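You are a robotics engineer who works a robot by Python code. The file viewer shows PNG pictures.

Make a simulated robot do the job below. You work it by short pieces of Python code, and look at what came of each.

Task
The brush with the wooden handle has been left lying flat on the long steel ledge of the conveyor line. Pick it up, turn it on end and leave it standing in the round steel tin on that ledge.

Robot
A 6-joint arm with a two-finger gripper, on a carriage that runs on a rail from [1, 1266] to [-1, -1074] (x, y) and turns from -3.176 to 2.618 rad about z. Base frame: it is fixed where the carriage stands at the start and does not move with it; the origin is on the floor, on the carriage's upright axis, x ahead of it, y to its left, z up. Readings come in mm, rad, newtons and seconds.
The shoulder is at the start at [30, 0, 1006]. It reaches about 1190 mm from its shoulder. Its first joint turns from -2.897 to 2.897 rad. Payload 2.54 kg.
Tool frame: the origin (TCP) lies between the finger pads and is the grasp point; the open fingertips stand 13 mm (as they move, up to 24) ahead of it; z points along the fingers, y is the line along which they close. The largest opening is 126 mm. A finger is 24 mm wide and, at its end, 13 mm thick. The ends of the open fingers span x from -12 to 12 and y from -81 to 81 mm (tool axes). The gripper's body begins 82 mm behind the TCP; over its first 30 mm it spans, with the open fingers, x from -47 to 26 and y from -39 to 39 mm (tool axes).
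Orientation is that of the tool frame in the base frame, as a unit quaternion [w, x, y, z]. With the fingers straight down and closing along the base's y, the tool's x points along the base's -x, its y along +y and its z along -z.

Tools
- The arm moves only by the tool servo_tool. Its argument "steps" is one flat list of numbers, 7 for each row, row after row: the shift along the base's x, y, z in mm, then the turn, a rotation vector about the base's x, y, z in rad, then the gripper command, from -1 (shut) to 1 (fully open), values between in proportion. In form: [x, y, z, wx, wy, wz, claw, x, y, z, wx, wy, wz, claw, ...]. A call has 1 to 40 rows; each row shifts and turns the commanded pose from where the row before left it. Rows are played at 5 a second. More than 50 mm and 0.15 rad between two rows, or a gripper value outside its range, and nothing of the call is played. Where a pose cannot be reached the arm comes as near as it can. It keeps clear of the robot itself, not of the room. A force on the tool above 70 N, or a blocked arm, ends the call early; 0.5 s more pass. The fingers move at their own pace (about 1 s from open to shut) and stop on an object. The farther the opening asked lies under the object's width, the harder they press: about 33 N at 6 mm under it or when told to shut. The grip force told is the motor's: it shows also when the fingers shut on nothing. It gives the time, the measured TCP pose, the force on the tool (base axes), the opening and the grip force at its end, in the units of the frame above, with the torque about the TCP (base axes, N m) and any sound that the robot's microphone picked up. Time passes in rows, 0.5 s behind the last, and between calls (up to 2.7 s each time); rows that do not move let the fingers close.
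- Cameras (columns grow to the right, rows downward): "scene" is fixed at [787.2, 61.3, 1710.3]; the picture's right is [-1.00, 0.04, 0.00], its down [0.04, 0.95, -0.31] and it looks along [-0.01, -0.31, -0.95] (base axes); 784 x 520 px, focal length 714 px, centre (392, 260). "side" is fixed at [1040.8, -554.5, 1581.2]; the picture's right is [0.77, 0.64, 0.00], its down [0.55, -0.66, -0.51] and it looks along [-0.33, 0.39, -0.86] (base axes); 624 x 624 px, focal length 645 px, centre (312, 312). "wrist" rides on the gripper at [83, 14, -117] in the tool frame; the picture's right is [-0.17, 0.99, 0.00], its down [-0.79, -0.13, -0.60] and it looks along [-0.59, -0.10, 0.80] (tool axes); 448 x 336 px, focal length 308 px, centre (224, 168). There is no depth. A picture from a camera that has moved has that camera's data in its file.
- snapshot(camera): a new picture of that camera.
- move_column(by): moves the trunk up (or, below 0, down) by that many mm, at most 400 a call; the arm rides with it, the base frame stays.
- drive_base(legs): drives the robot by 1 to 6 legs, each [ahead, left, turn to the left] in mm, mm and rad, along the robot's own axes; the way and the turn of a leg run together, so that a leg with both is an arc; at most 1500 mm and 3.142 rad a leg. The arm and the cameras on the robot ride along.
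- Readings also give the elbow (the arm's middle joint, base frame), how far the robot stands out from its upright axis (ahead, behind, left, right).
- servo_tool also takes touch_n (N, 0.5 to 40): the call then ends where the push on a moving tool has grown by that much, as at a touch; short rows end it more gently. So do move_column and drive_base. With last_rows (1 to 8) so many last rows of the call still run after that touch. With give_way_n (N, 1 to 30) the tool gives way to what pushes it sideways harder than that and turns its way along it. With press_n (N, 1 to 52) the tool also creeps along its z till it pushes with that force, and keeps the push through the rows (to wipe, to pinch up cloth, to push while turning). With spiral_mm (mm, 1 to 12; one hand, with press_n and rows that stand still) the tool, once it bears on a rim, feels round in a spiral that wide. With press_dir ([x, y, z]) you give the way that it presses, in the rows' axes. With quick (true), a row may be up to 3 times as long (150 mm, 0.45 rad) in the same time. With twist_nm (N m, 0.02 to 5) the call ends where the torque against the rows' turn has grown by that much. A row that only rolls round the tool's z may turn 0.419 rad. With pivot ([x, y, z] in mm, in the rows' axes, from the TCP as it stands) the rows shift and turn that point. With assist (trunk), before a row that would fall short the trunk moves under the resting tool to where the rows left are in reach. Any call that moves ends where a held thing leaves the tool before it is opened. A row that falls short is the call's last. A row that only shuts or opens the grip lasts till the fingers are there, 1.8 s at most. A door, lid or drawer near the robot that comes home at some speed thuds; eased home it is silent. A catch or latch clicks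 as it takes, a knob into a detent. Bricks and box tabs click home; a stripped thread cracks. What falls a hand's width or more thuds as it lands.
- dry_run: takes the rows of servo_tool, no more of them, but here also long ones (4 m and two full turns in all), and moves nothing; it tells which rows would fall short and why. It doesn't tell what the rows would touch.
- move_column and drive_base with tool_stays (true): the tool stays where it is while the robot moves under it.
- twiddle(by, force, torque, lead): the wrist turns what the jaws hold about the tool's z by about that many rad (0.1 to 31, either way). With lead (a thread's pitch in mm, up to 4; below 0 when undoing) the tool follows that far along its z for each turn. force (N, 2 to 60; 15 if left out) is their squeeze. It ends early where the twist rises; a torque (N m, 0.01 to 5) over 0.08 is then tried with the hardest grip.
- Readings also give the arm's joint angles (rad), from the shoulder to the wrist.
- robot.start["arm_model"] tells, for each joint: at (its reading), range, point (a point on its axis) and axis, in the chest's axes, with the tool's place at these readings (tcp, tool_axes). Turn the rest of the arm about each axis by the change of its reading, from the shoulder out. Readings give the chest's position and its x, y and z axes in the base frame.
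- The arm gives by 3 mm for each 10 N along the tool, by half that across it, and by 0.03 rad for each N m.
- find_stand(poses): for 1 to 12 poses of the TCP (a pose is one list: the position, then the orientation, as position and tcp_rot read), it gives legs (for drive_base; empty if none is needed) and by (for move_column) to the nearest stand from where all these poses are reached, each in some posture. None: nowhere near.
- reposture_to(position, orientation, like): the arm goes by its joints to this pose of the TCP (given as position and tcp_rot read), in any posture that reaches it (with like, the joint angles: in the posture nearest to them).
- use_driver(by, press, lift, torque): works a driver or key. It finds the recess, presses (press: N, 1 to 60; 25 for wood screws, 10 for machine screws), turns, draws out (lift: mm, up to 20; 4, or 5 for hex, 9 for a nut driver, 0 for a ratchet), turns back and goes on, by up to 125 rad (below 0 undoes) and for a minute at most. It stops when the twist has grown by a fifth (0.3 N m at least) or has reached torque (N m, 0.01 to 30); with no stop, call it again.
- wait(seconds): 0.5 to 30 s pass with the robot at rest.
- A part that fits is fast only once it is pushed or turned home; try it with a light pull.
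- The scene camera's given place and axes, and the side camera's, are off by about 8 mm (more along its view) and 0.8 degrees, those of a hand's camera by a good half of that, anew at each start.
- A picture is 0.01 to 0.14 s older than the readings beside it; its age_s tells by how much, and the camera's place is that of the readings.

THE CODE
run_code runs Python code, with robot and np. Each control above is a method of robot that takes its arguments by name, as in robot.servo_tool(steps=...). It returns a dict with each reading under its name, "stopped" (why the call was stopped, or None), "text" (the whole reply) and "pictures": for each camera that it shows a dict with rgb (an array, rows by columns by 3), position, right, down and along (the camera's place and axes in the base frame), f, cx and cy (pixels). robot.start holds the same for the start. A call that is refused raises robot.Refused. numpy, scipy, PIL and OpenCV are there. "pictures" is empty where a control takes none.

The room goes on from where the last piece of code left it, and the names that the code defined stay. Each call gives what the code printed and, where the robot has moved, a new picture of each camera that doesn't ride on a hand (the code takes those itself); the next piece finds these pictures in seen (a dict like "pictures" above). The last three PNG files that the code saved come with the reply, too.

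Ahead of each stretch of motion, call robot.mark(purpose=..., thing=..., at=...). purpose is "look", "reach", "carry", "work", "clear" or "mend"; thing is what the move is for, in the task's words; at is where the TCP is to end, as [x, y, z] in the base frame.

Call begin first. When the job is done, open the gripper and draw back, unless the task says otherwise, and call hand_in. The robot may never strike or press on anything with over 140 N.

Request:
begin()

```text
The code runs in /workdir/runs/start0.
t: 0.0
position: [475.3, -311.7, 1065.7]
tcp_rot: [0.001, -0.001, 1.0, 0.0]
wrist_force: [0.4, -0.8, 0.0]
ft_torque: [-0.01, 0.0, 0.0]
opening: 124.9
grasp_force: 0.1
joint angles: [0.611, 0.131, 0.0, 1.934, 0.0, 1.571, -0.611]
elbow: [77.7, -32.0, 1447.9]
trunk travel left (down, up): [-226.0, 264.0]
robot x, y, heading: [-5.3, 0.6, -0.001]
stands out: [529.0, 238.0, 1496.0, 1305.0]
chest position: [0.6, 0.2, 1005.4]
chest axes: [[1.0, 0.0, 0.0], [0.0, 1.0, 0.0], [0.0, 0.0, 1.0]]
at 0 s; pictures: scene, side
```

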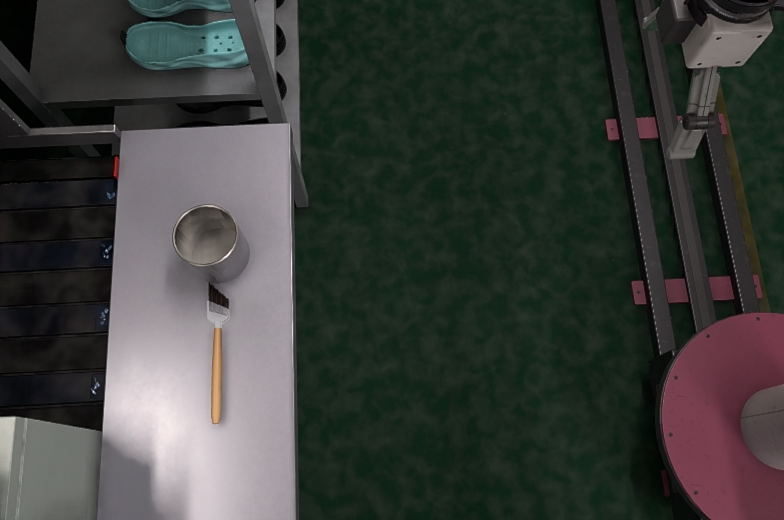

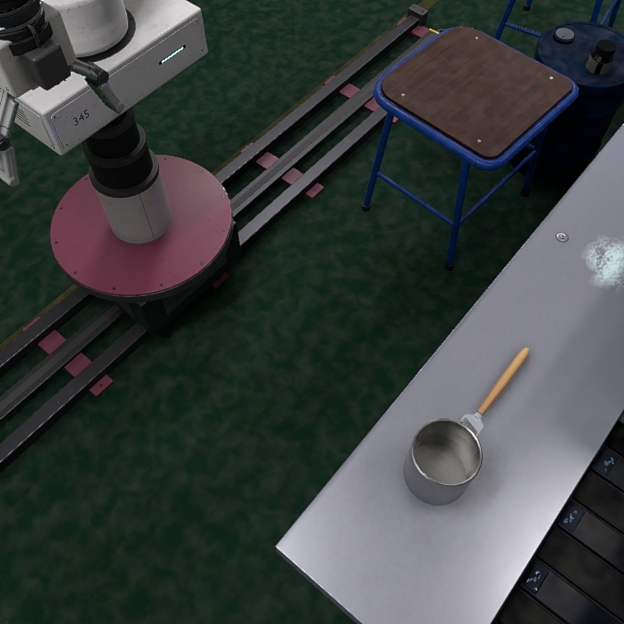

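```python
from PIL import Image
import pprint
s=robot.start
for k,v in s.items():
    if k!='pictures': print(k, ':'); pprint.pprint(v)
for k,p in s['pictures'].items():
    print(k,{a:b for a,b in p.items() if a!='rgb'})
def crop(p,box,sc,name):
    im=Image.fromarray(np.asarray(p['rgb']).astype(np.uint8)).crop(box)
    im=im.resize((im.width*sc,im.height*sc),Image.BICUBIC); im.save(name); return im
crop(s['pictures']['scene'],(150,190,290,440),5,'a.png')
crop(s['pictures']['side'],(390,335,550,515),6,'b.png')
w=robot.snapshot(camera='wrist')
print(w.keys())
Image.fromarray(w['pictures']['wrist']['rgb']).save('c.png')
```

```text
stopped :
None
text :
('t: 0.0\n'
 'position: [475.3, -311.7, 1065.7]\n'
 'tcp_rot: [0.001, -0.001, 1.0, 0.0]\n'
 'wrist_force: [0.4, -0.8, 0.0]\n'
 'ft_torque: [-0.01, 0.0, 0.0]\n'
 'opening: 124.9\n'
 'grasp_force: 0.1\n'
 'joint angles: [0.611, 0.131, 0.0, 1.934, 0.0, 1.571, -0.611]\n'
 'elbow: [77.7, -32.0, 1447.9]\n'
 'trunk travel left (down, up): [-226.0, 264.0]\n'
 'robot x, y, heading: [-5.3, 0.6, -0.001]\n'
 'stands out: [529.0, 238.0, 1496.0, 1305.0]\n'
 'chest position: [0.6, 0.2, 1005.4]\n'
 'chest axes: [[1.0, 0.0, 0.0], [0.0, 1.0, 0.0], [0.0, 0.0, 1.0]]')
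t :
0.0
position :
[475.3, -311.7, 1065.7]
tcp_rot :
[0.001, -0.001, 1.0, 0.0]
wrist_force :
[0.4, -0.8, 0.0]
ft_torque :
[-0.01, 0.0, 0.0]
opening :
124.9
grasp_force :
0.1
joint angles :
[0.611, 0.131, 0.0, 1.934, 0.0, 1.571, -0.611]
elbow :
[77.7, -32.0, 1447.9]
trunk travel left (down, up) :
[-226.0, 264.0]
robot x, y, heading :
[-5.3, 0.6, -0.001]
stands out :
[529.0, 238.0, 1496.0, 1305.0]
chest position :
[0.6, 0.2, 1005.4]
chest axes :
[[1.0, 0.0, 0.0], [0.0, 1.0, 0.0], [0.0, 0.0, 1.0]]
arm_model :
{'at': [0.61121, 0.1316, 0.0, 1.93382, 0.0, 1.5708, -0.61121],
 'axis': [[0.0, 0.0, -1.0],
          [0.0, 0.0, 0.0],
          [0.0, 0.0, 0.0],
          [0.0, 0.0, 0.0],
          [0.819, -0.5739, 0.0],
          [0.5739, 0.8189, 0.0],
          [0.0, -0.0001, -1.0]],
 'point': [[30.0, 0.0, -178.0],
           [30.0, 0.0, 0.0],
           [44.4, -10.1, 133.0],
           [78.1, -33.7, 443.3],
           [394.1, -255.1, 296.7],
           [476.0, -312.5, 296.7],
           [476.0, -312.5, 231.7]],
 'range': [[-2.86234, 2.86234],
           [-0.90757, 1.46608],
           [0.0, 0.0],
           [0.48869, 2.9147],
           [-2.86234, 2.86234],
           [-2.00713, 2.00713],
           [-3.00197, 3.00197]],
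 'slides': [False, False, False, False, False, False, False],
 'tcp': [476.0, -312.5, 61.0],
 'tool_axes': [[-1.0, -0.0001, 0.0],
               [-0.0001, 1.0, -0.0001],
               [0.0, -0.0001, -1.0]]}
scene {'position': array([ 787.2,   61.3, 1710.3]), 'right': array([-0.9992,  0.041 ,  0.    ]), 'down': array([ 0.039 ,  0.9498, -0.3105]), 'along': array([-0.0127, -0.3102, -0.9506]), 'f': 714.3, 'cx': 392.0, 'cy': 260.0, 'age_s': 0.083}
wrist {'position': array([ 392.4, -297.4, 1184.8]), 'right': array([ 1.660e-01,  9.861e-01, -4.000e-04]), 'down': array([ 0.7906, -0.1329,  0.5978]), 'along': array([ 0.5895, -0.0995, -0.8017]), 'f': 308.5, 'cx': 224.0, 'cy': 168.0, 'age_s': 0.029}
side {'position': array([1040.8, -554.5, 1581.2]), 'right': array([0.7699, 0.6382, 0.    ]), 'down': array([ 0.5478, -0.6609, -0.5129]), 'along': array([-0.3273,  0.3949, -0.8584]), 'f': 644.7, 'cx': 312.0, 'cy': 312.0, 'age_s': 0.074}
dict_keys(['stopped', 'text', 'taken', 'pictures'])
at 0 s; pictures: a.png, b.png, c.png
```

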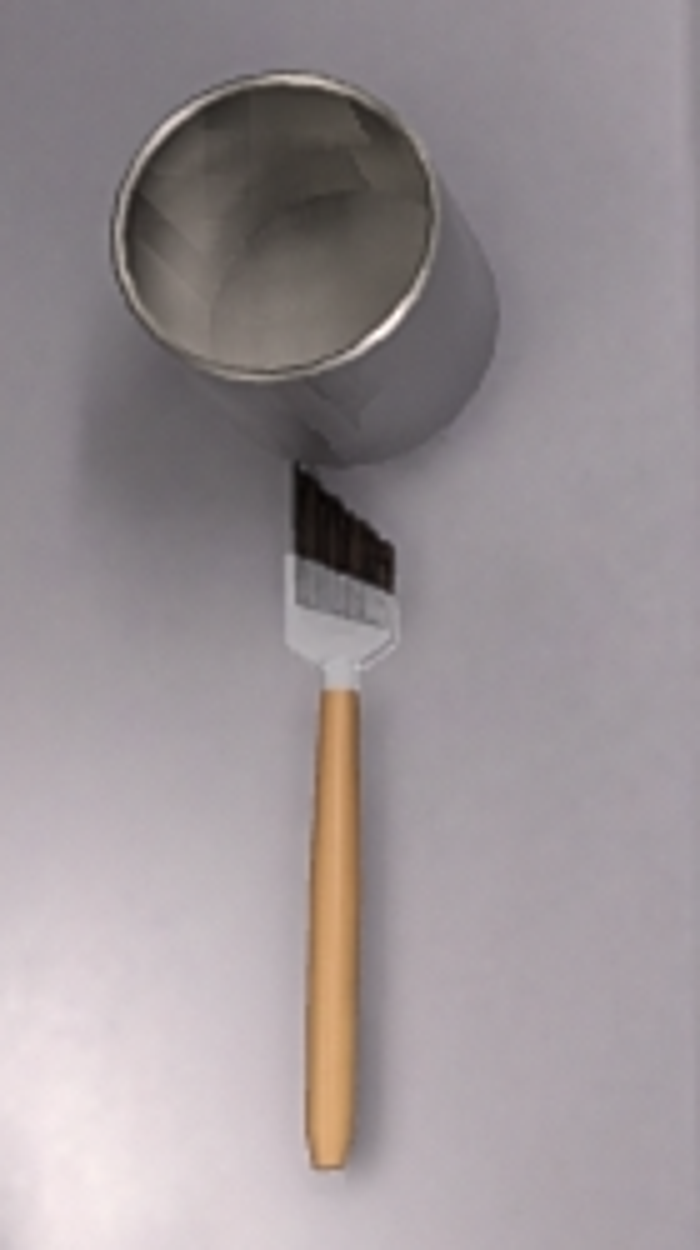

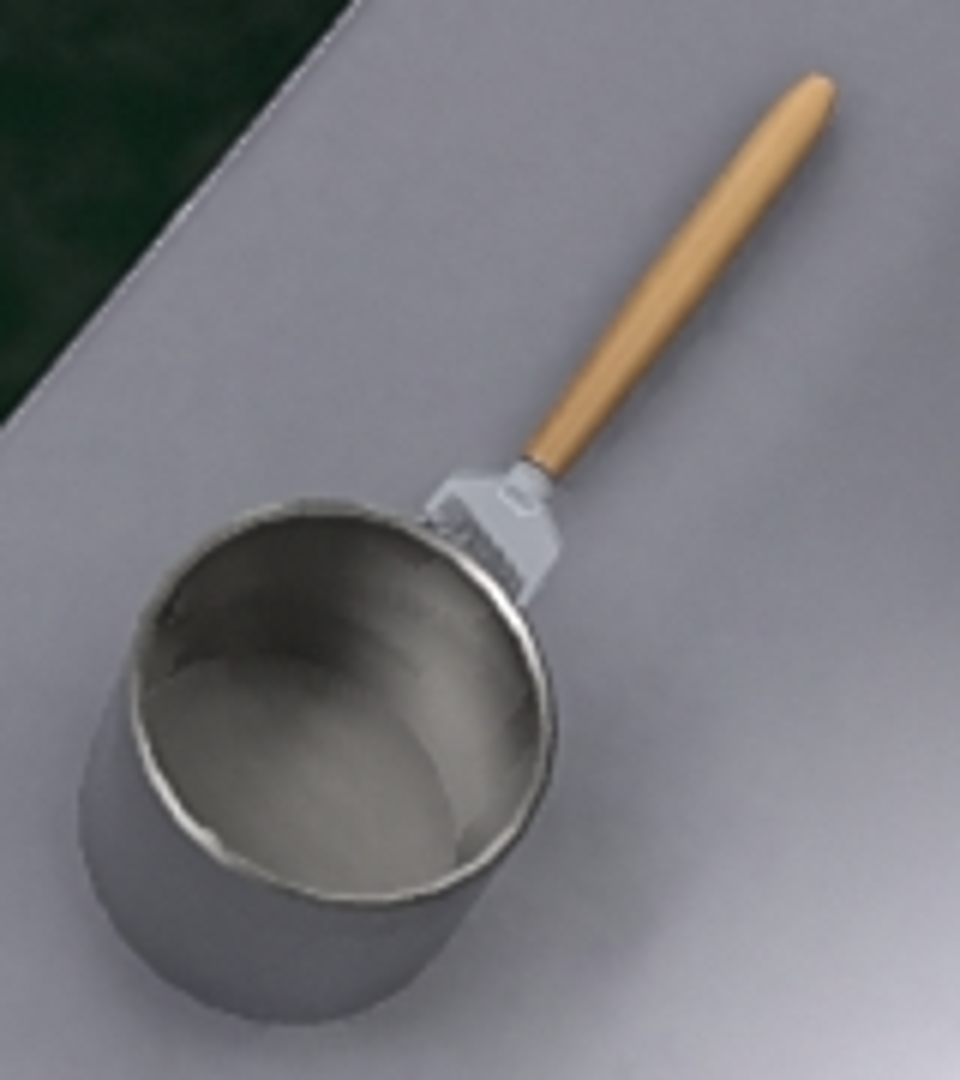

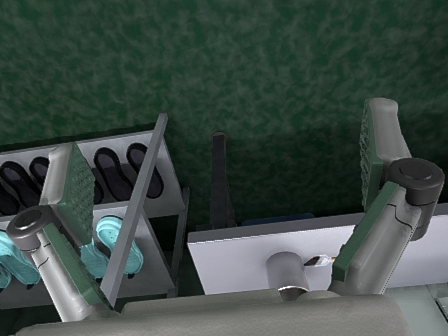

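```python
from scipy.optimize import least_squares
from scipy.spatial.transform import Rotation as Rot
P=s['pictures']; SC=P['scene']; SD=P['side']; W0=P['wrist']
def ray(p,u,v):
    d=np.array(p['along'])+np.array(p['right'])*(u-p['cx'])/p['f']+np.array(p['down'])*(v-p['cy'])/p['f']
    return np.array(p['position']),d/np.linalg.norm(d)
def proj(p,X):
    d=np.asarray(X)-np.array(p['position']); z=d@np.array(p['along'])
    return np.stack([p['cx']+p['f']*(d@np.array(p['right']))/z,p['cy']+p['f']*(d@np.array(p['down']))/z],-1)
def tri(*obs):
    A=np.zeros((3,3));b=np.zeros(3);R=[]
    for p,u,v in obs:
        o,d=ray(p,u,v);M=np.eye(3)-np.outer(d,d);A+=M;b+=M@o;R.append((M,o))
    X=np.linalg.solve(A,b);return X.round(1),[round(float(np.linalg.norm(M@(X-o))),1) for M,o in R]
def onz(p,u,v,z):
    o,d=ray(p,u,v);return o+d*(z-o[2])/d[2]
a=lambda x,y:(SC,150+x/5,190+y/5)
b=lambda x,y:(SD,390+x/6,335+y/6)
print('handle end',tri(a(328,1166),b(824,78)))
print('neck',tri(a(340,689),b(542,466)))
print('rim c',tri(a(275,226),b(345,703)))
print('corner',tri((SC,289.5,124),(SD,276,547)))
print('corner w',tri((SC,289.5,124),(SD,276,547),(W0,187.5,242.5)))
print('ferrule shoulder +x',tri(a(287,645),b(562,545)))
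for z in (780,800,820):
  print(z,onz(*a(297,462),z),onz(*a(396,545),z),onz(*a(328,1166),z))
crop(W0,(170,200,400,336),5,'c.png')
crop(SC,(0,0,392,260),3,'a.png')
crop(SC,(0,260,392,520),3,'b.png')
```

```text
handle end (array([1007.2,  -34.2,  774.9]), [2.6, 2.6])
neck (array([1008.4, -159.3,  774.4]), [2.8, 2.8])
rim c (array([1009.5, -263.2,  852.1]), [3.9, 3.9])
corner (array([ 912.9, -461.7,  775.3]), [4.0, 4.0])
corner w (array([ 909.8, -465.7,  748.5]), [12.6, 7.2, 8.1])
ferrule shoulder +x (array([1022.3, -172.1,  774.6]), [3.5, 3.5])
780 [1023.52310653 -220.49735859  780.        ] [ 996.0012243 -196.0799595  780.       ] [1008.46672243  -32.79097371  780.        ]
800 [1018.44252808 -214.4391546   800.        ] [ 991.51232342 -190.54669153  800.        ] [1003.70983278  -30.76816443  800.        ]
820 [1013.36194963 -208.38095061  820.        ] [ 987.02342254 -185.01342356  820.        ] [998.95294312 -28.74535515 820.        ]
at 0 s; pictures: c.png, a.png, b.png
```

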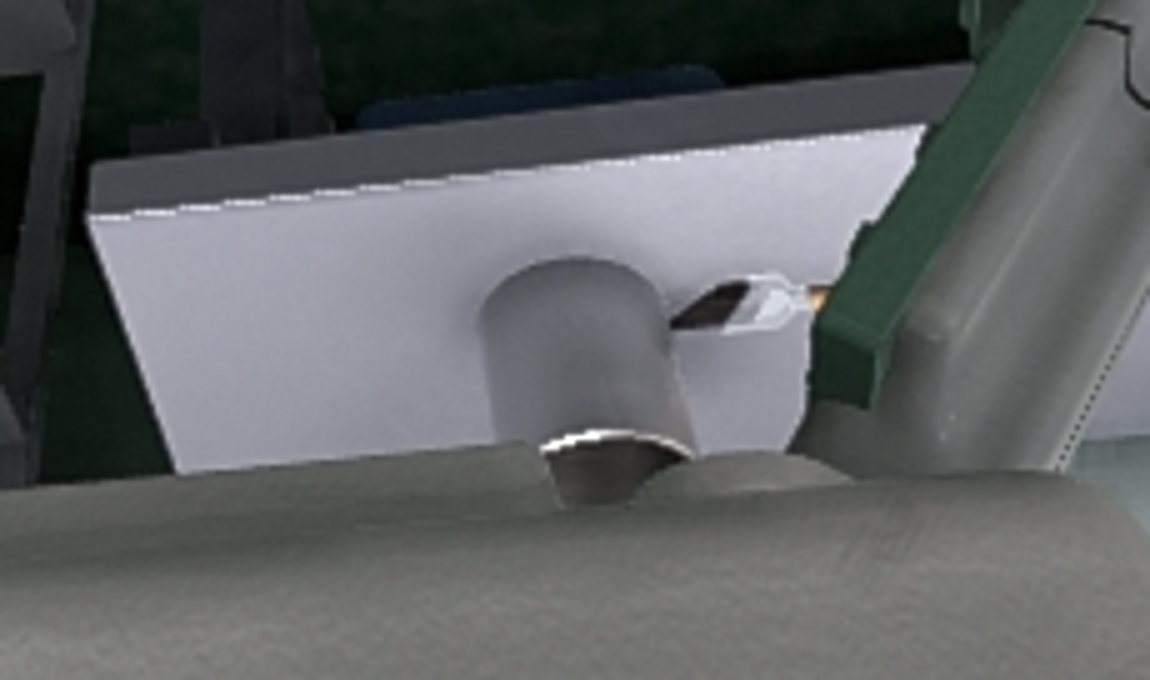

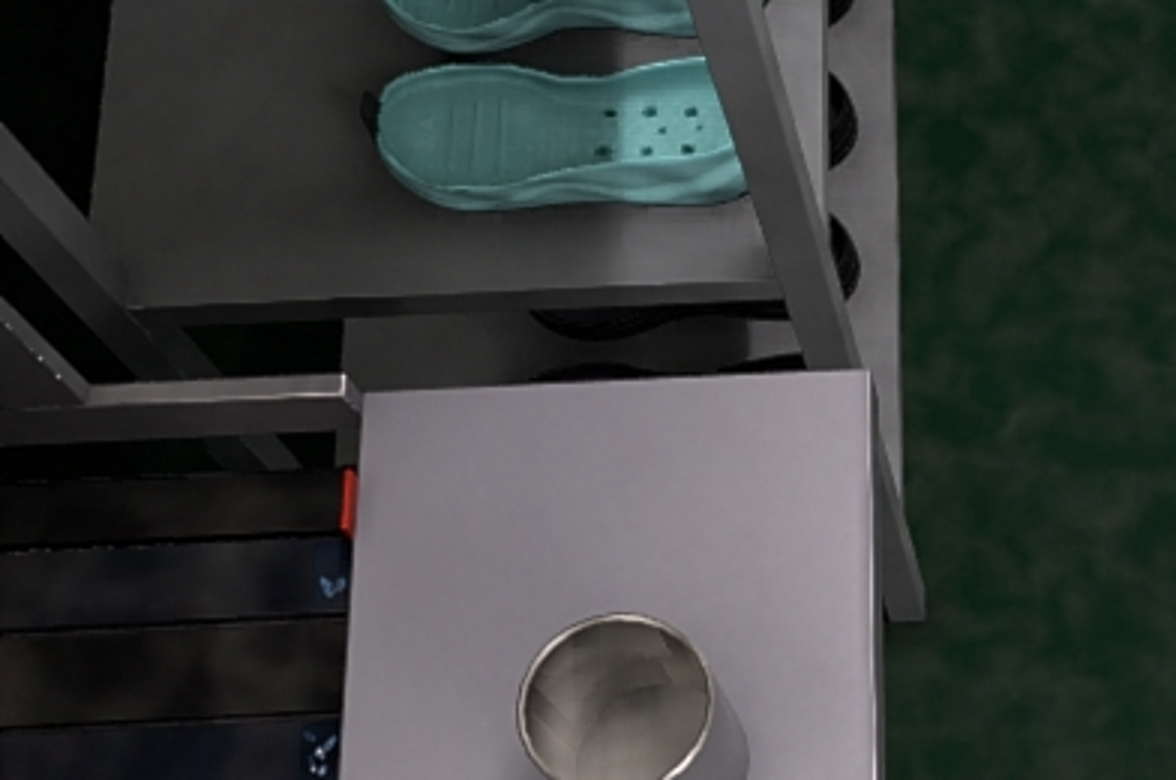

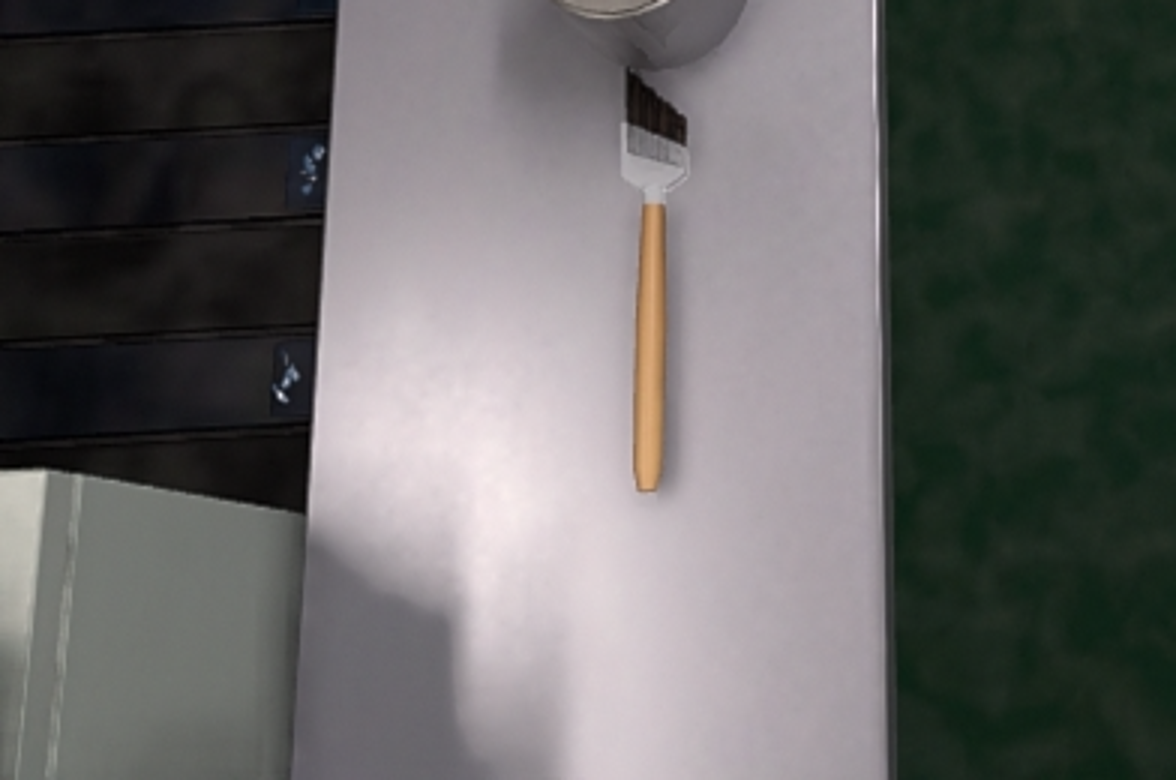

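```python
def quat(R):
    q=Rot.from_matrix(R).as_quat(); return [float(q[3]),float(q[0]),float(q[1]),float(q[2])]
def Rof(q): return Rot.from_quat([q[1],q[2],q[3],q[0]]).as_matrix()
def Rg(tilt,pitch=0,yaw=0):
    # tool x -> +y, tool y -> +x, z down ; pitch: fingers point toward -y ; tilt: fingers point outward +x
    R=np.array([[0,1,0],[1,0,0],[0,0,-1.]])
    return Rot.from_euler('z',yaw,degrees=True).as_matrix()@Rot.from_euler('y',-tilt,degrees=True).as_matrix()@Rot.from_euler('x',-pitch,degrees=True).as_matrix()@R
print(Rg(10,20))
for x in (980,1000,1010):
  for t in (0,4,8,12,16,20,30):
    r=robot.find_stand(poses=[[x,-95,790]+quat(Rg(t))])
    print(x,t,r['text'].replace('\n',' | '))
crop(W0,(0,80,448,336),3,'c.png')
crop(SC,(630,0,784,180),5,'a.png')
crop(SD,(0,0,150,200),5,'b.png')
```

```text
[[ 0.05939117  0.98480775  0.16317591]
 [ 0.93969262  0.         -0.34202014]
 [-0.33682409  0.17364818 -0.92541658]]
980 0 legs: None | by: None
980 4 legs: None | by: None
980 8 legs: None | by: None
980 12 legs: [] | by: 0.0
980 16 legs: [] | by: 0.0
980 20 legs: [] | by: 0.0
980 30 legs: [] | by: 0.0
1000 0 legs: None | by: None
1000 4 legs: None | by: None
1000 8 legs: None | by: None
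1000 12 legs: None | by: None
1000 16 legs: [] | by: 0.0
1000 20 legs: [] | by: 0.0
1000 30 legs: [] | by: 0.0
1010 0 legs: None | by: None
1010 4 legs: None | by: None
1010 8 legs: None | by: None
1010 12 legs: None | by: None
1010 16 legs: None | by: None
1010 20 legs: [] | by: 0.0
1010 30 legs: [] | by: 0.0
at 0 s; pictures: scene, side, c.png, a.png, b.png
```

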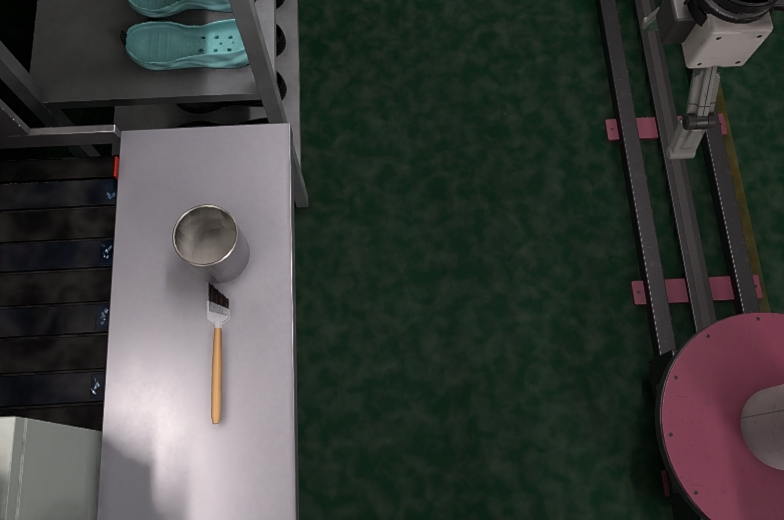

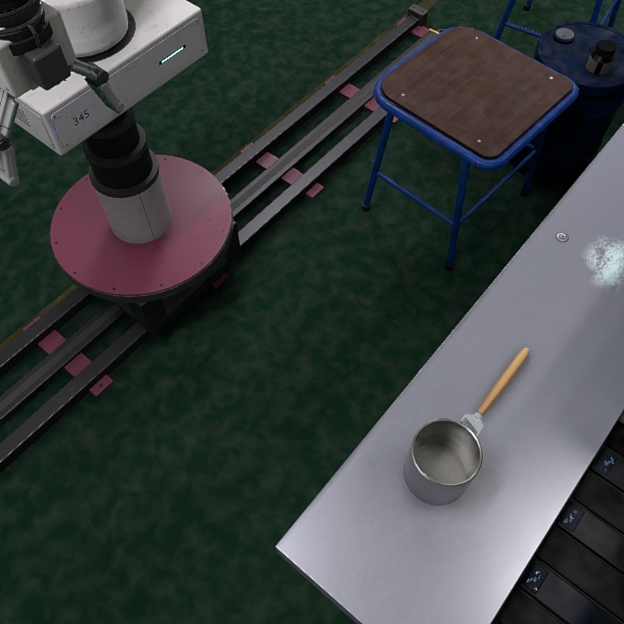

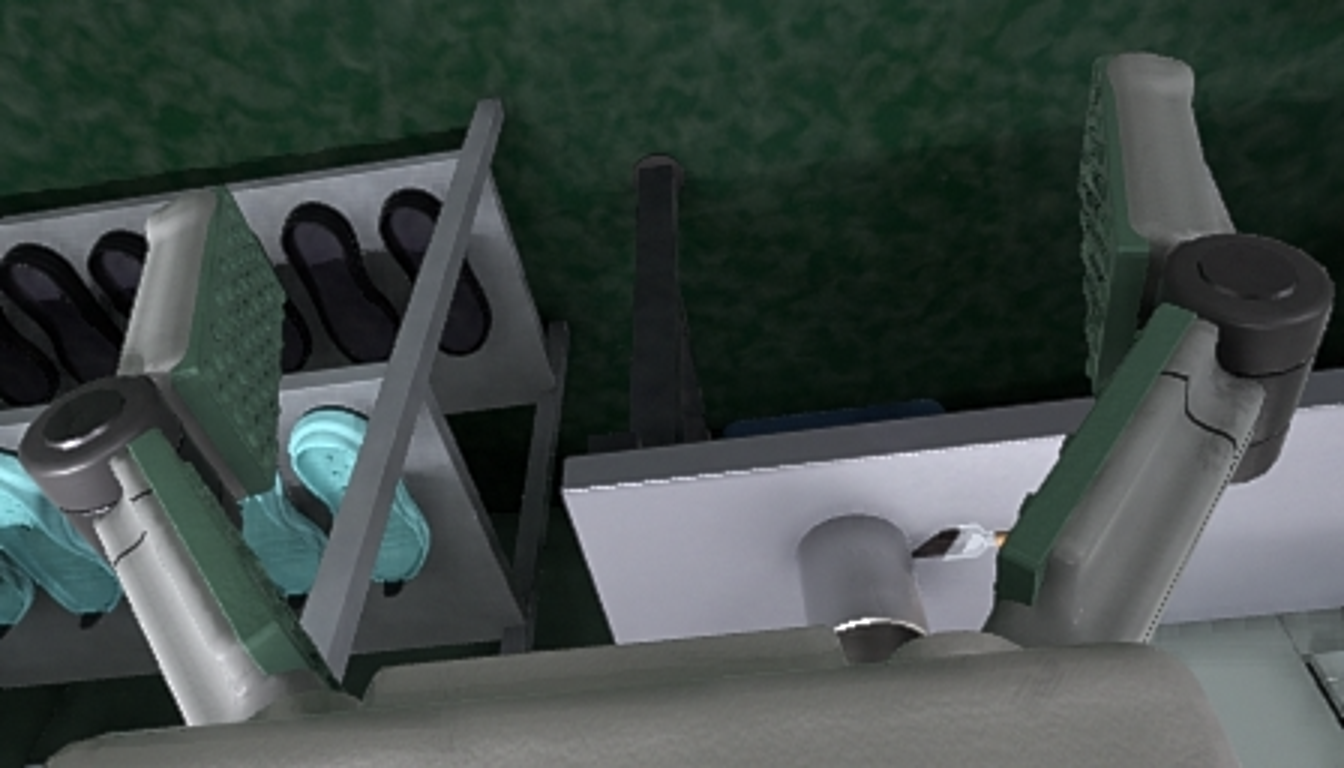

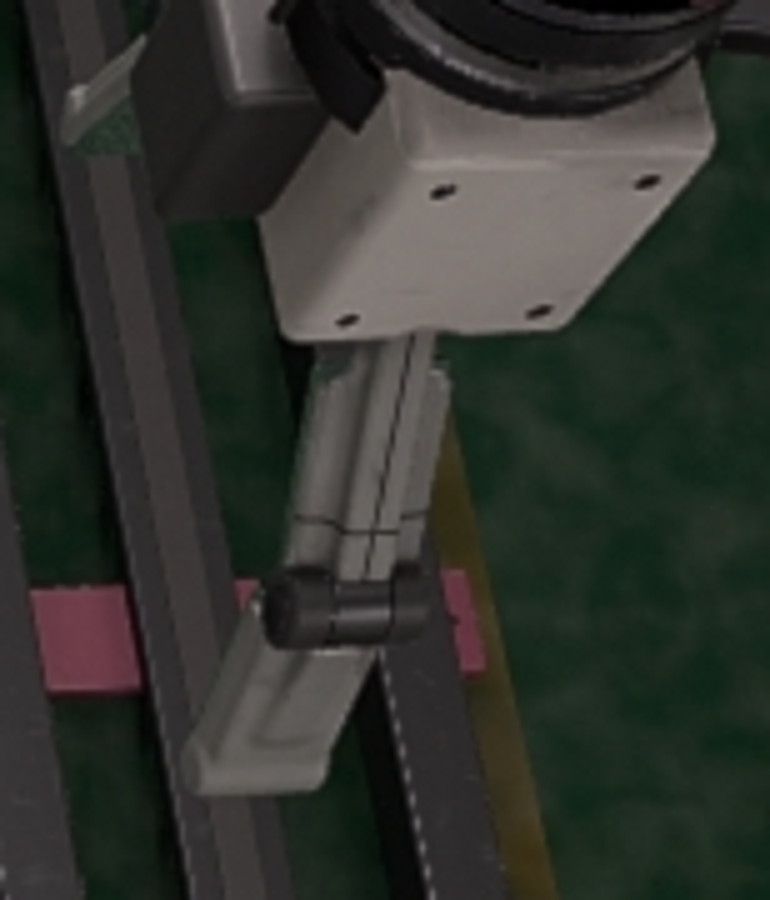

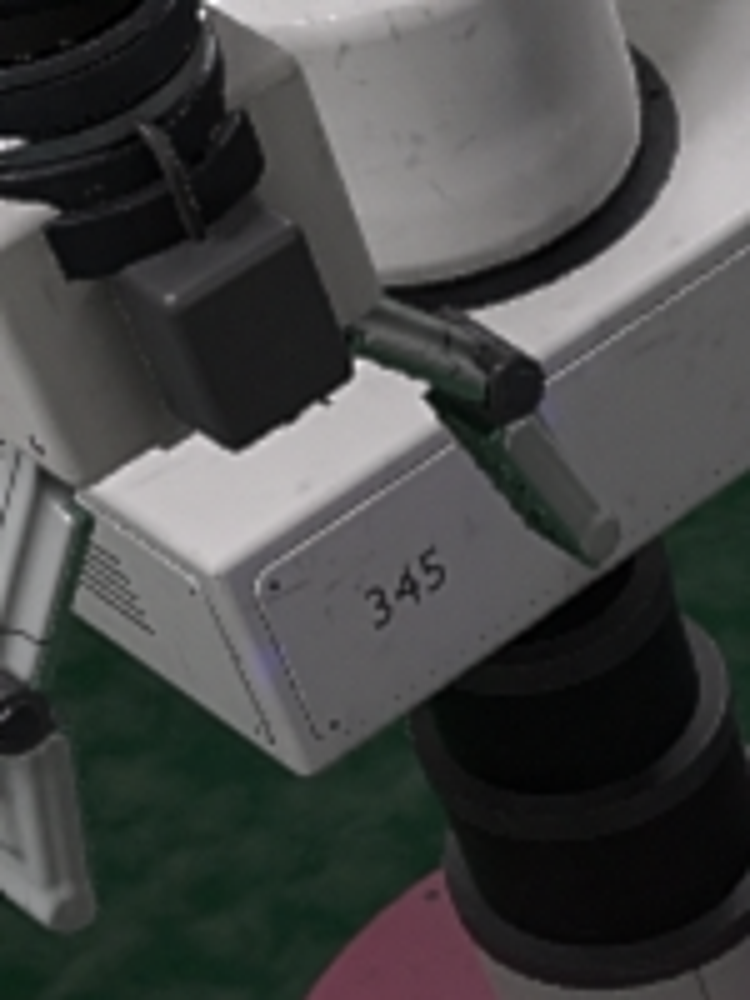

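```python
p0=np.array(s['position']);R0=Rof(s['tcp_rot'])
def row(pa,Ra,pb,Rb,g): return list(np.array(pb)-np.array(pa))+list(Rot.from_matrix(Rb@Ra.T).as_rotvec())+[g]
for t in (8,10,12,13,14,15,16,17,18):
    R=Rg(t); p=np.array([1008,-95,770])-18*R[:,2]
    r=robot.dry_run(steps=[float(v) for v in row(p0,R0,p,R,0)])
    w=p-236*R[:,2]
    print(t,np.hypot(w[0]-30.6,w[1]).round(1),r['text'].replace('\n',' | '))
```

```text
8 946.8 every row is in reach
10 938.1 every row is in reach
12 929.5 every row is in reach
13 925.2 every row is in reach
14 920.9 every row is in reach
15 916.6 every row is in reach
16 912.3 every row is in reach
17 908.1 every row is in reach
18 903.9 every row is in reach
at 0 s; pictures: scene, side
```

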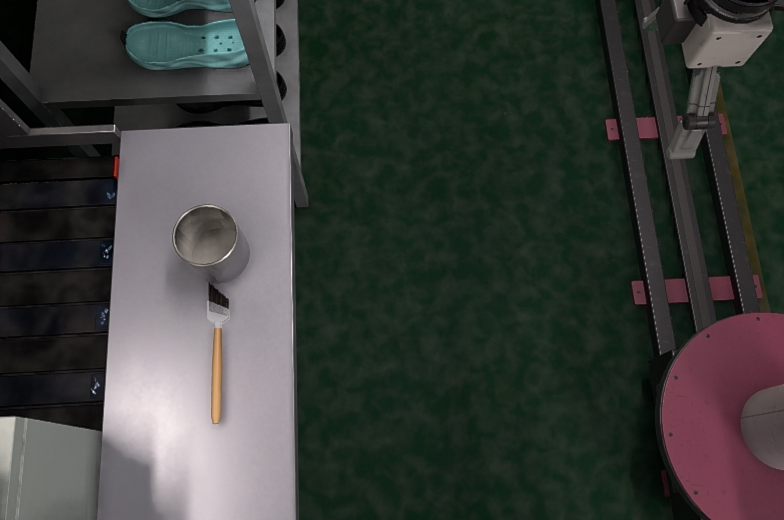

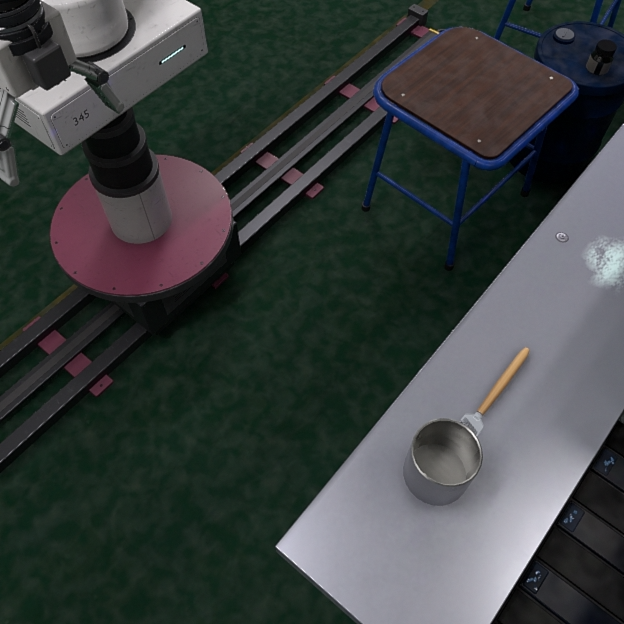

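```python
for z in (750,770,830,900):
  for t in (0,2,4,6,8,10):
    R=Rg(t); p=np.array([1008,-95,z])-18*R[:,2]
    r=robot.dry_run(steps=[float(v) for v in row(p0,R0,p,R,0)])
    w=p-236*R[:,2]
    print(z,t,np.hypot(w[0]-30.6,w[1]).round(1),round(w[2]-1005.4),r['text'].replace('\n',' | '))
```

```text
750 0 982.0 -1 would fall short: row 1 (row 1: joint 2 at its end (1 is at the shoulder); short by 33.0 mm and 0.087 rad; no clear posture reaches the last pose from here; it does with the tool turned by [0.0, -0.524, 0.0] rad about the base axes; with assist the robot looks for a place from which the rows are in reach)
750 2 973.2 -2 would fall short: row 1 (row 1: joint 2 at its end (1 is at the shoulder); short by 23.0 mm and 0.052 rad; no clear posture reaches the last pose from here; it does with the tool turned by [0.0, -0.524, 0.0] rad about the base axes; with assist the robot looks for a place from which the rows are in reach)
750 4 964.4 -2 would fall short: row 1 (row 1: joint 2 at its end (1 is at the shoulder); short by 12.0 mm and 0.035 rad; no clear posture reaches the last pose from here; it does with the tool turned by [0.0, -0.524, 0.0] rad about the base axes; with assist the robot looks for a place from which the rows are in reach)
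750 6 955.6 -3 every row is in reach
750 8 946.8 -4 every row is in reach
750 10 938.1 -5 every row is in reach
770 0 982.0 19 would fall short: row 1 (row 1: joint 2 at its end (1 is at the shoulder); short by 32.0 mm and 0.07 rad; no clear posture reaches the last pose from here; it does with the tool turned by [0.0, -0.524, 0.0] rad about the base axes; with assist the robot looks for a place from which the rows are in reach)
770 2 973.2 18 would fall short: row 1 (row 1: joint 2 at its end (1 is at the shoulder); short by 21.0 mm and 0.052 rad; no clear posture reaches the last pose from here; it does with the tool turned by [0.0, -0.524, 0.0] rad about the base axes; with assist the robot looks for a place from which the rows are in reach)
770 4 964.4 18 would fall short: row 1 (row 1: joint 2 at its end (1 is at the shoulder); short by 10.0 mm and 0.017 rad; no clear posture reaches the last pose from here; it does with the tool turned by [0.0, -0.524, 0.0] rad about the base axes; with assist the robot looks for a place from which the rows are in reach)
770 6 955.6 17 every row is in reach
770 8 946.8 16 every row is in reach
770 10 938.1 15 every row is in reach
830 0 982.0 79 would fall short: row 1 (row 1: joint 2 at its end (1 is at the shoulder); short by 32.0 mm and 0.087 rad; no clear posture reaches the last pose from here; it does with the tool turned by [0.0, -0.524, 0.0] rad about the base axes; with assist the robot looks for a place from which the rows are in reach)
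830 2 973.2 78 would fall short: row 1 (row 1: joint 2 at its end (1 is at the shoulder); short by 22.0 mm and 0.052 rad; no clear posture reaches the last pose from here; it does with the tool turned by [0.0, -0.524, 0.0] rad about the base axes; with assist the robot looks for a place from which the rows are in reach)
830 4 964.4 78 would fall short: row 1 (row 1: joint 2 at its end (1 is at the shoulder); short by 10.0 mm and 0.017 rad; no clear posture reaches the last pose from here; it does with the tool turned by [0.0, -0.524, 0.0] rad about the base axes; with assist the robot looks for a place from which the rows are in reach)
830 6 955.6 77 every row is in reach
830 8 946.8 76 every row is in reach
830 10 938.1 75 every row is in reach
900 0 982.0 149 would fall short: row 1 (row 1: the arm is stretched; short by 44.0 mm and 0.122 rad; no clear posture reaches the last pose from here; it does with the tool turned by [0.0, -0.524, 0.0] rad about the base axes; with assist the robot looks for a place from which the rows are in reach)
900 2 973.2 148 would fall short: row 1 (row 1: the arm is stretched; short by 34.0 mm and 0.087 rad; no clear posture reaches the last pose from here; it does with the tool turned by [0.0, -0.524, 0.0] rad about the base axes; with assist the robot looks for a place from which the rows are in reach)
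900 4 964.4 148 would fall short: row 1 (row 1: the arm is stretched; short by 23.0 mm and 0.07 rad; no clear posture reaches the last pose from here; it does with the tool turned by [0.0, -0.524, 0.0] rad about the base axes; with assist the robot looks for a place from which the rows are in reach)
900 6 955.6 147 would fall short: row 1 (row 1: the arm is stretched; short by 12.0 mm and 0.035 rad; the last pose is in reach with the trunk moved by 100.0 mm; with assist the robot looks for a place from which the rows are in reach)
900 8 946.8 146 every row is in reach
900 10 938.1 145 every row is in reach
at 0 s; pictures: scene, side
```

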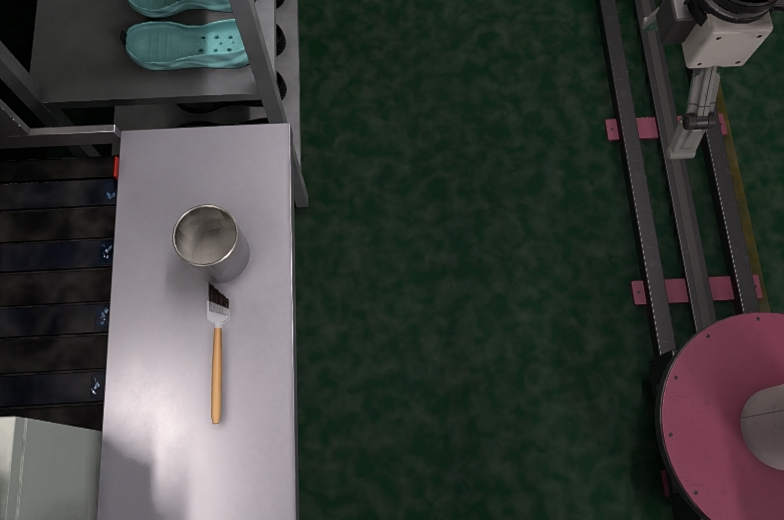

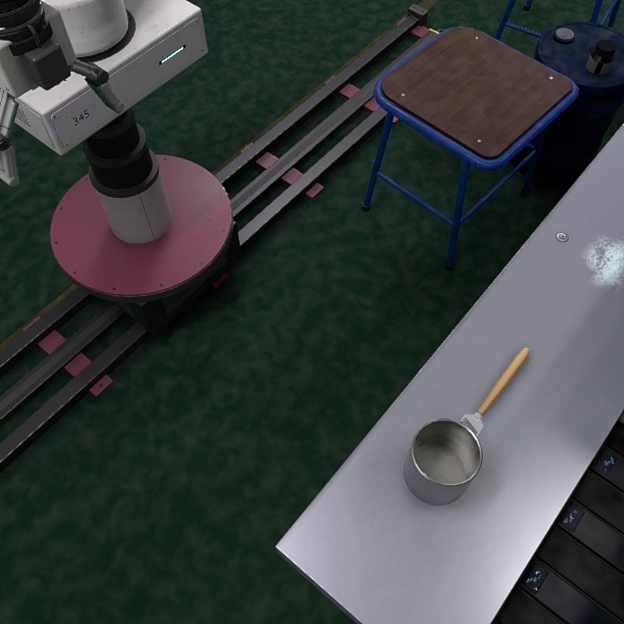

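```python
from scipy.spatial.transform import Slerp
def ease(n,a=0.3):
    t=(np.arange(n)+0.5)/n; v=np.minimum(1,np.minimum(t,1-t)/a); v=np.sin(v*np.pi/2)
    return np.concatenate([[0],np.cumsum(v)/v.sum()])
def rows_from(ps,Rs,gs):
    out=[]
    for i in range(1,len(ps)): out+=row(ps[i-1],Rs[i-1],ps[i],Rs[i],gs[i])
    A=np.array(out).reshape(-1,7)
    print('rows',len(A),'max step',np.linalg.norm(A[:,:3],axis=1).max().round(1),np.linalg.norm(A[:,3:6],axis=1).max().round(3))
    return [float(v) for v in out]
def line(pa,Ra,ga,pb,Rb,gb,n):
    u=ease(n); sl=Slerp([0,1],Rot.from_matrix([Ra,Rb]))
    return rows_from([np.array(pa)+(np.array(pb)-np.array(pa))*k for k in u],sl(np.clip(u,0,1)).as_matrix(),[ga+(gb-ga)*k for k in u])
G=lambda mm: mm/63-1
R1=Rg(8.5); p1=np.array([1003,-90,850.])
st=line(p0,R0,1,p1,R1,G(40),18)
d=robot.dry_run(steps=st); print(d['text'])
if 'every row' in d['text']:
    robot.mark(purpose='reach',thing='brush with the wooden handle',at=p1.tolist())
    r1=robot.servo_tool(steps=st); print(r1['text']); print(r1['pictures'].keys())
    W1=robot.snapshot(camera='wrist')['pictures']['wrist']
    crop(W1,(0,0,448,336),3,'c.png')
```

```text
rows 18 max step 43.4 0.112
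every row is in reach
t: 4.1
position: [1002.9, -92.4, 850.6]
tcp_rot: [0.051, 0.705, 0.705, 0.052]
wrist_force: [0.2, 0.2, 0.0]
ft_torque: [0.02, 0.01, 0.01]
opening: 39.0
grasp_force: 0.0
joint angles: [0.098, 1.316, 0.0, 1.655, 0.014, 1.426, 1.473]
elbow: [461.0, -40.4, 1116.4]
joints allow a turn about the tool's z of: [1.396, -4.363]
trunk travel left (down, up): [-226.0, 264.0]
robot x, y, heading: [-5.3, 0.6, -0.001]
stands out: [1049.0, 238.0, 1496.0, 1305.0]
chest position: [0.7, 0.2, 1005.4]
chest axes: [[1.0, 0.0, -0.0001], [0.0, 1.0, 0.0001], [0.0001, -0.0001, 1.0]]
dict_keys([])
at 4 s; pictures: scene, side, c.png
```

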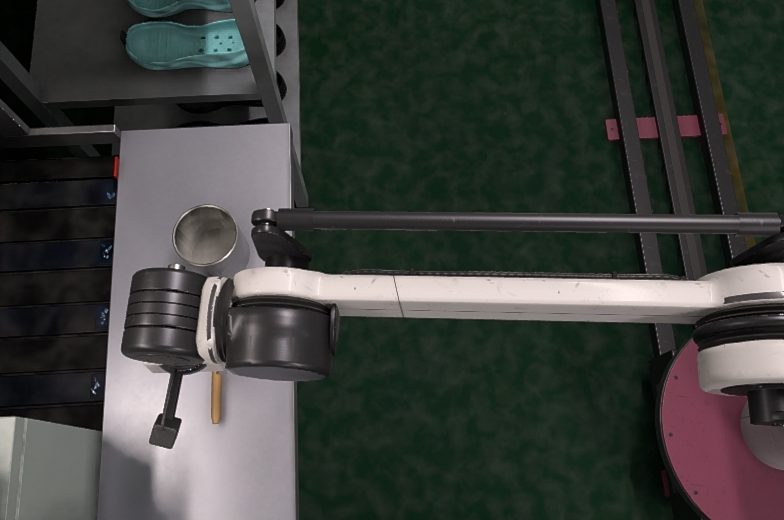

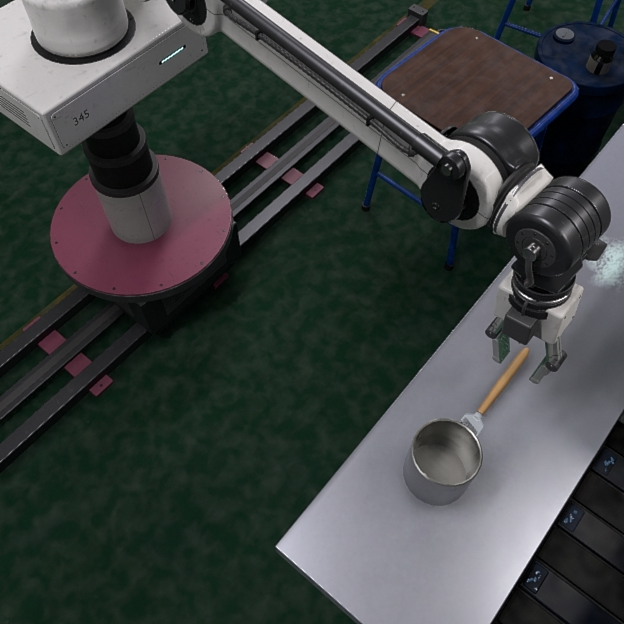

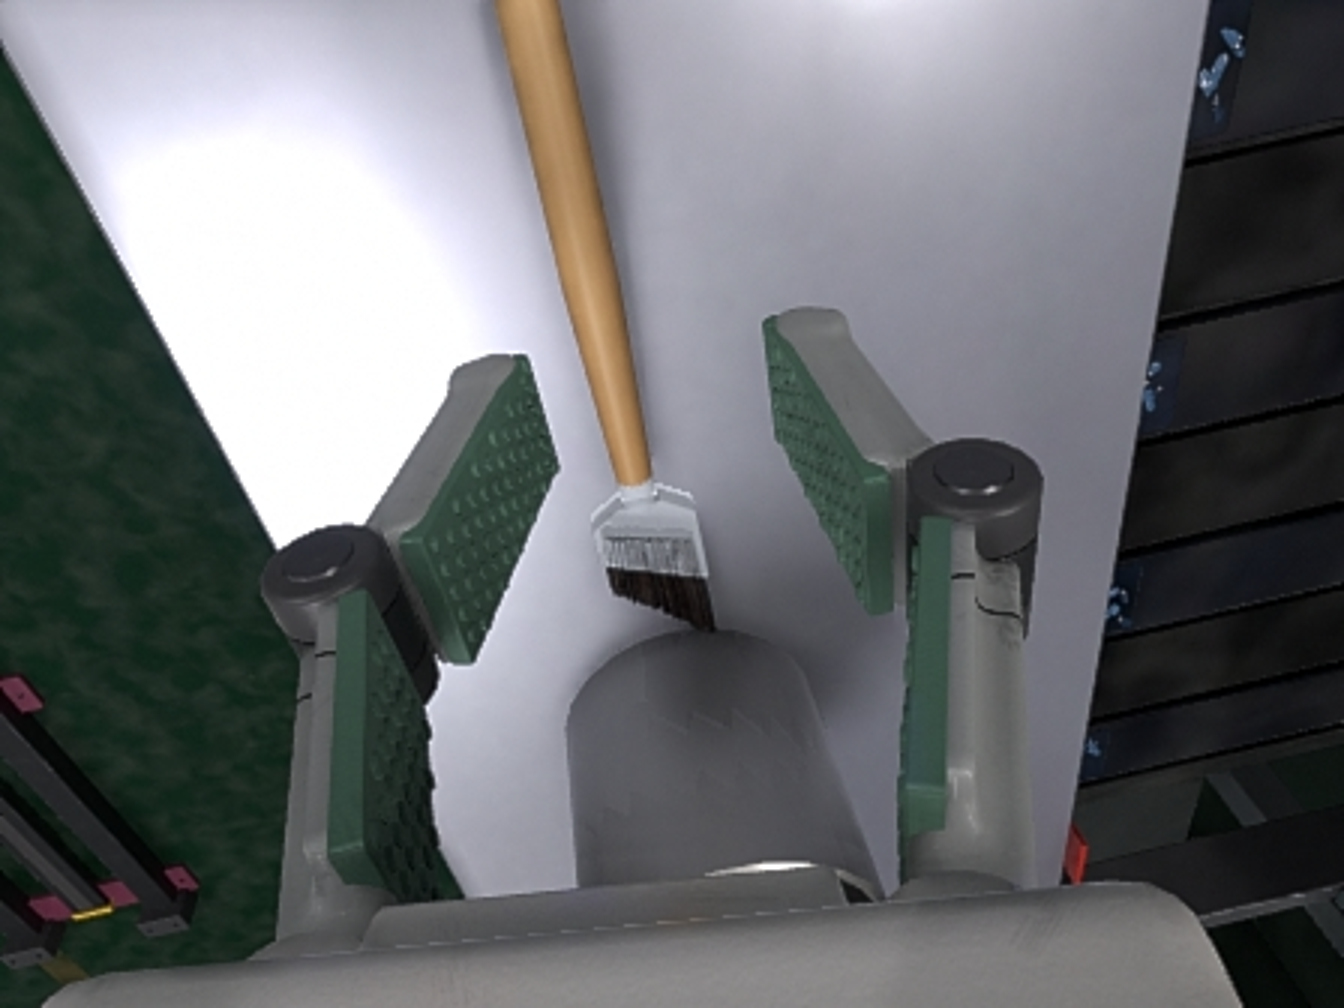

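```python
SD1=seen['side'];SC1=seen['scene']
print({a:b for a,b in W1.items() if a!='rgb'})
c=lambda x,y:(W1,x/3,y/3)
print('neck',tri(a(340,689),b(542,466),c(634,484)),tri(b(542,466),c(634,484)))
print('tip',tri(a(297,462),c(715,632),(W0,170+670/5,200+328/5)))
crop(SD1,(470,290,590,400),9,'a.png')
crop(W1,(130,90,310,230),7,'b.png')
crop(W0,(255,240,345,310),12,'c.png')
```

```text
{'position': array([1000.3,   -7.5,  968.6]), 'right': array([ 0.9759, -0.1645,  0.1428]), 'down': array([-0.217 , -0.7907,  0.5724]), 'along': array([ 0.0187, -0.5897, -0.8075]), 'f': 308.5, 'cx': 224.0, 'cy': 168.0, 'age_s': 0.048}
neck (array([1004.8, -155.2,  763.3]), [10.1, 0.5, 10.5]) (array([1000.5, -152.1,  757.3]), [4.5, 4.5])
tip (array([1018.6, -221. ,  754.2]), [12.7, 8.5, 5.5])
at 4 s; pictures: a.png, b.png, c.png
```

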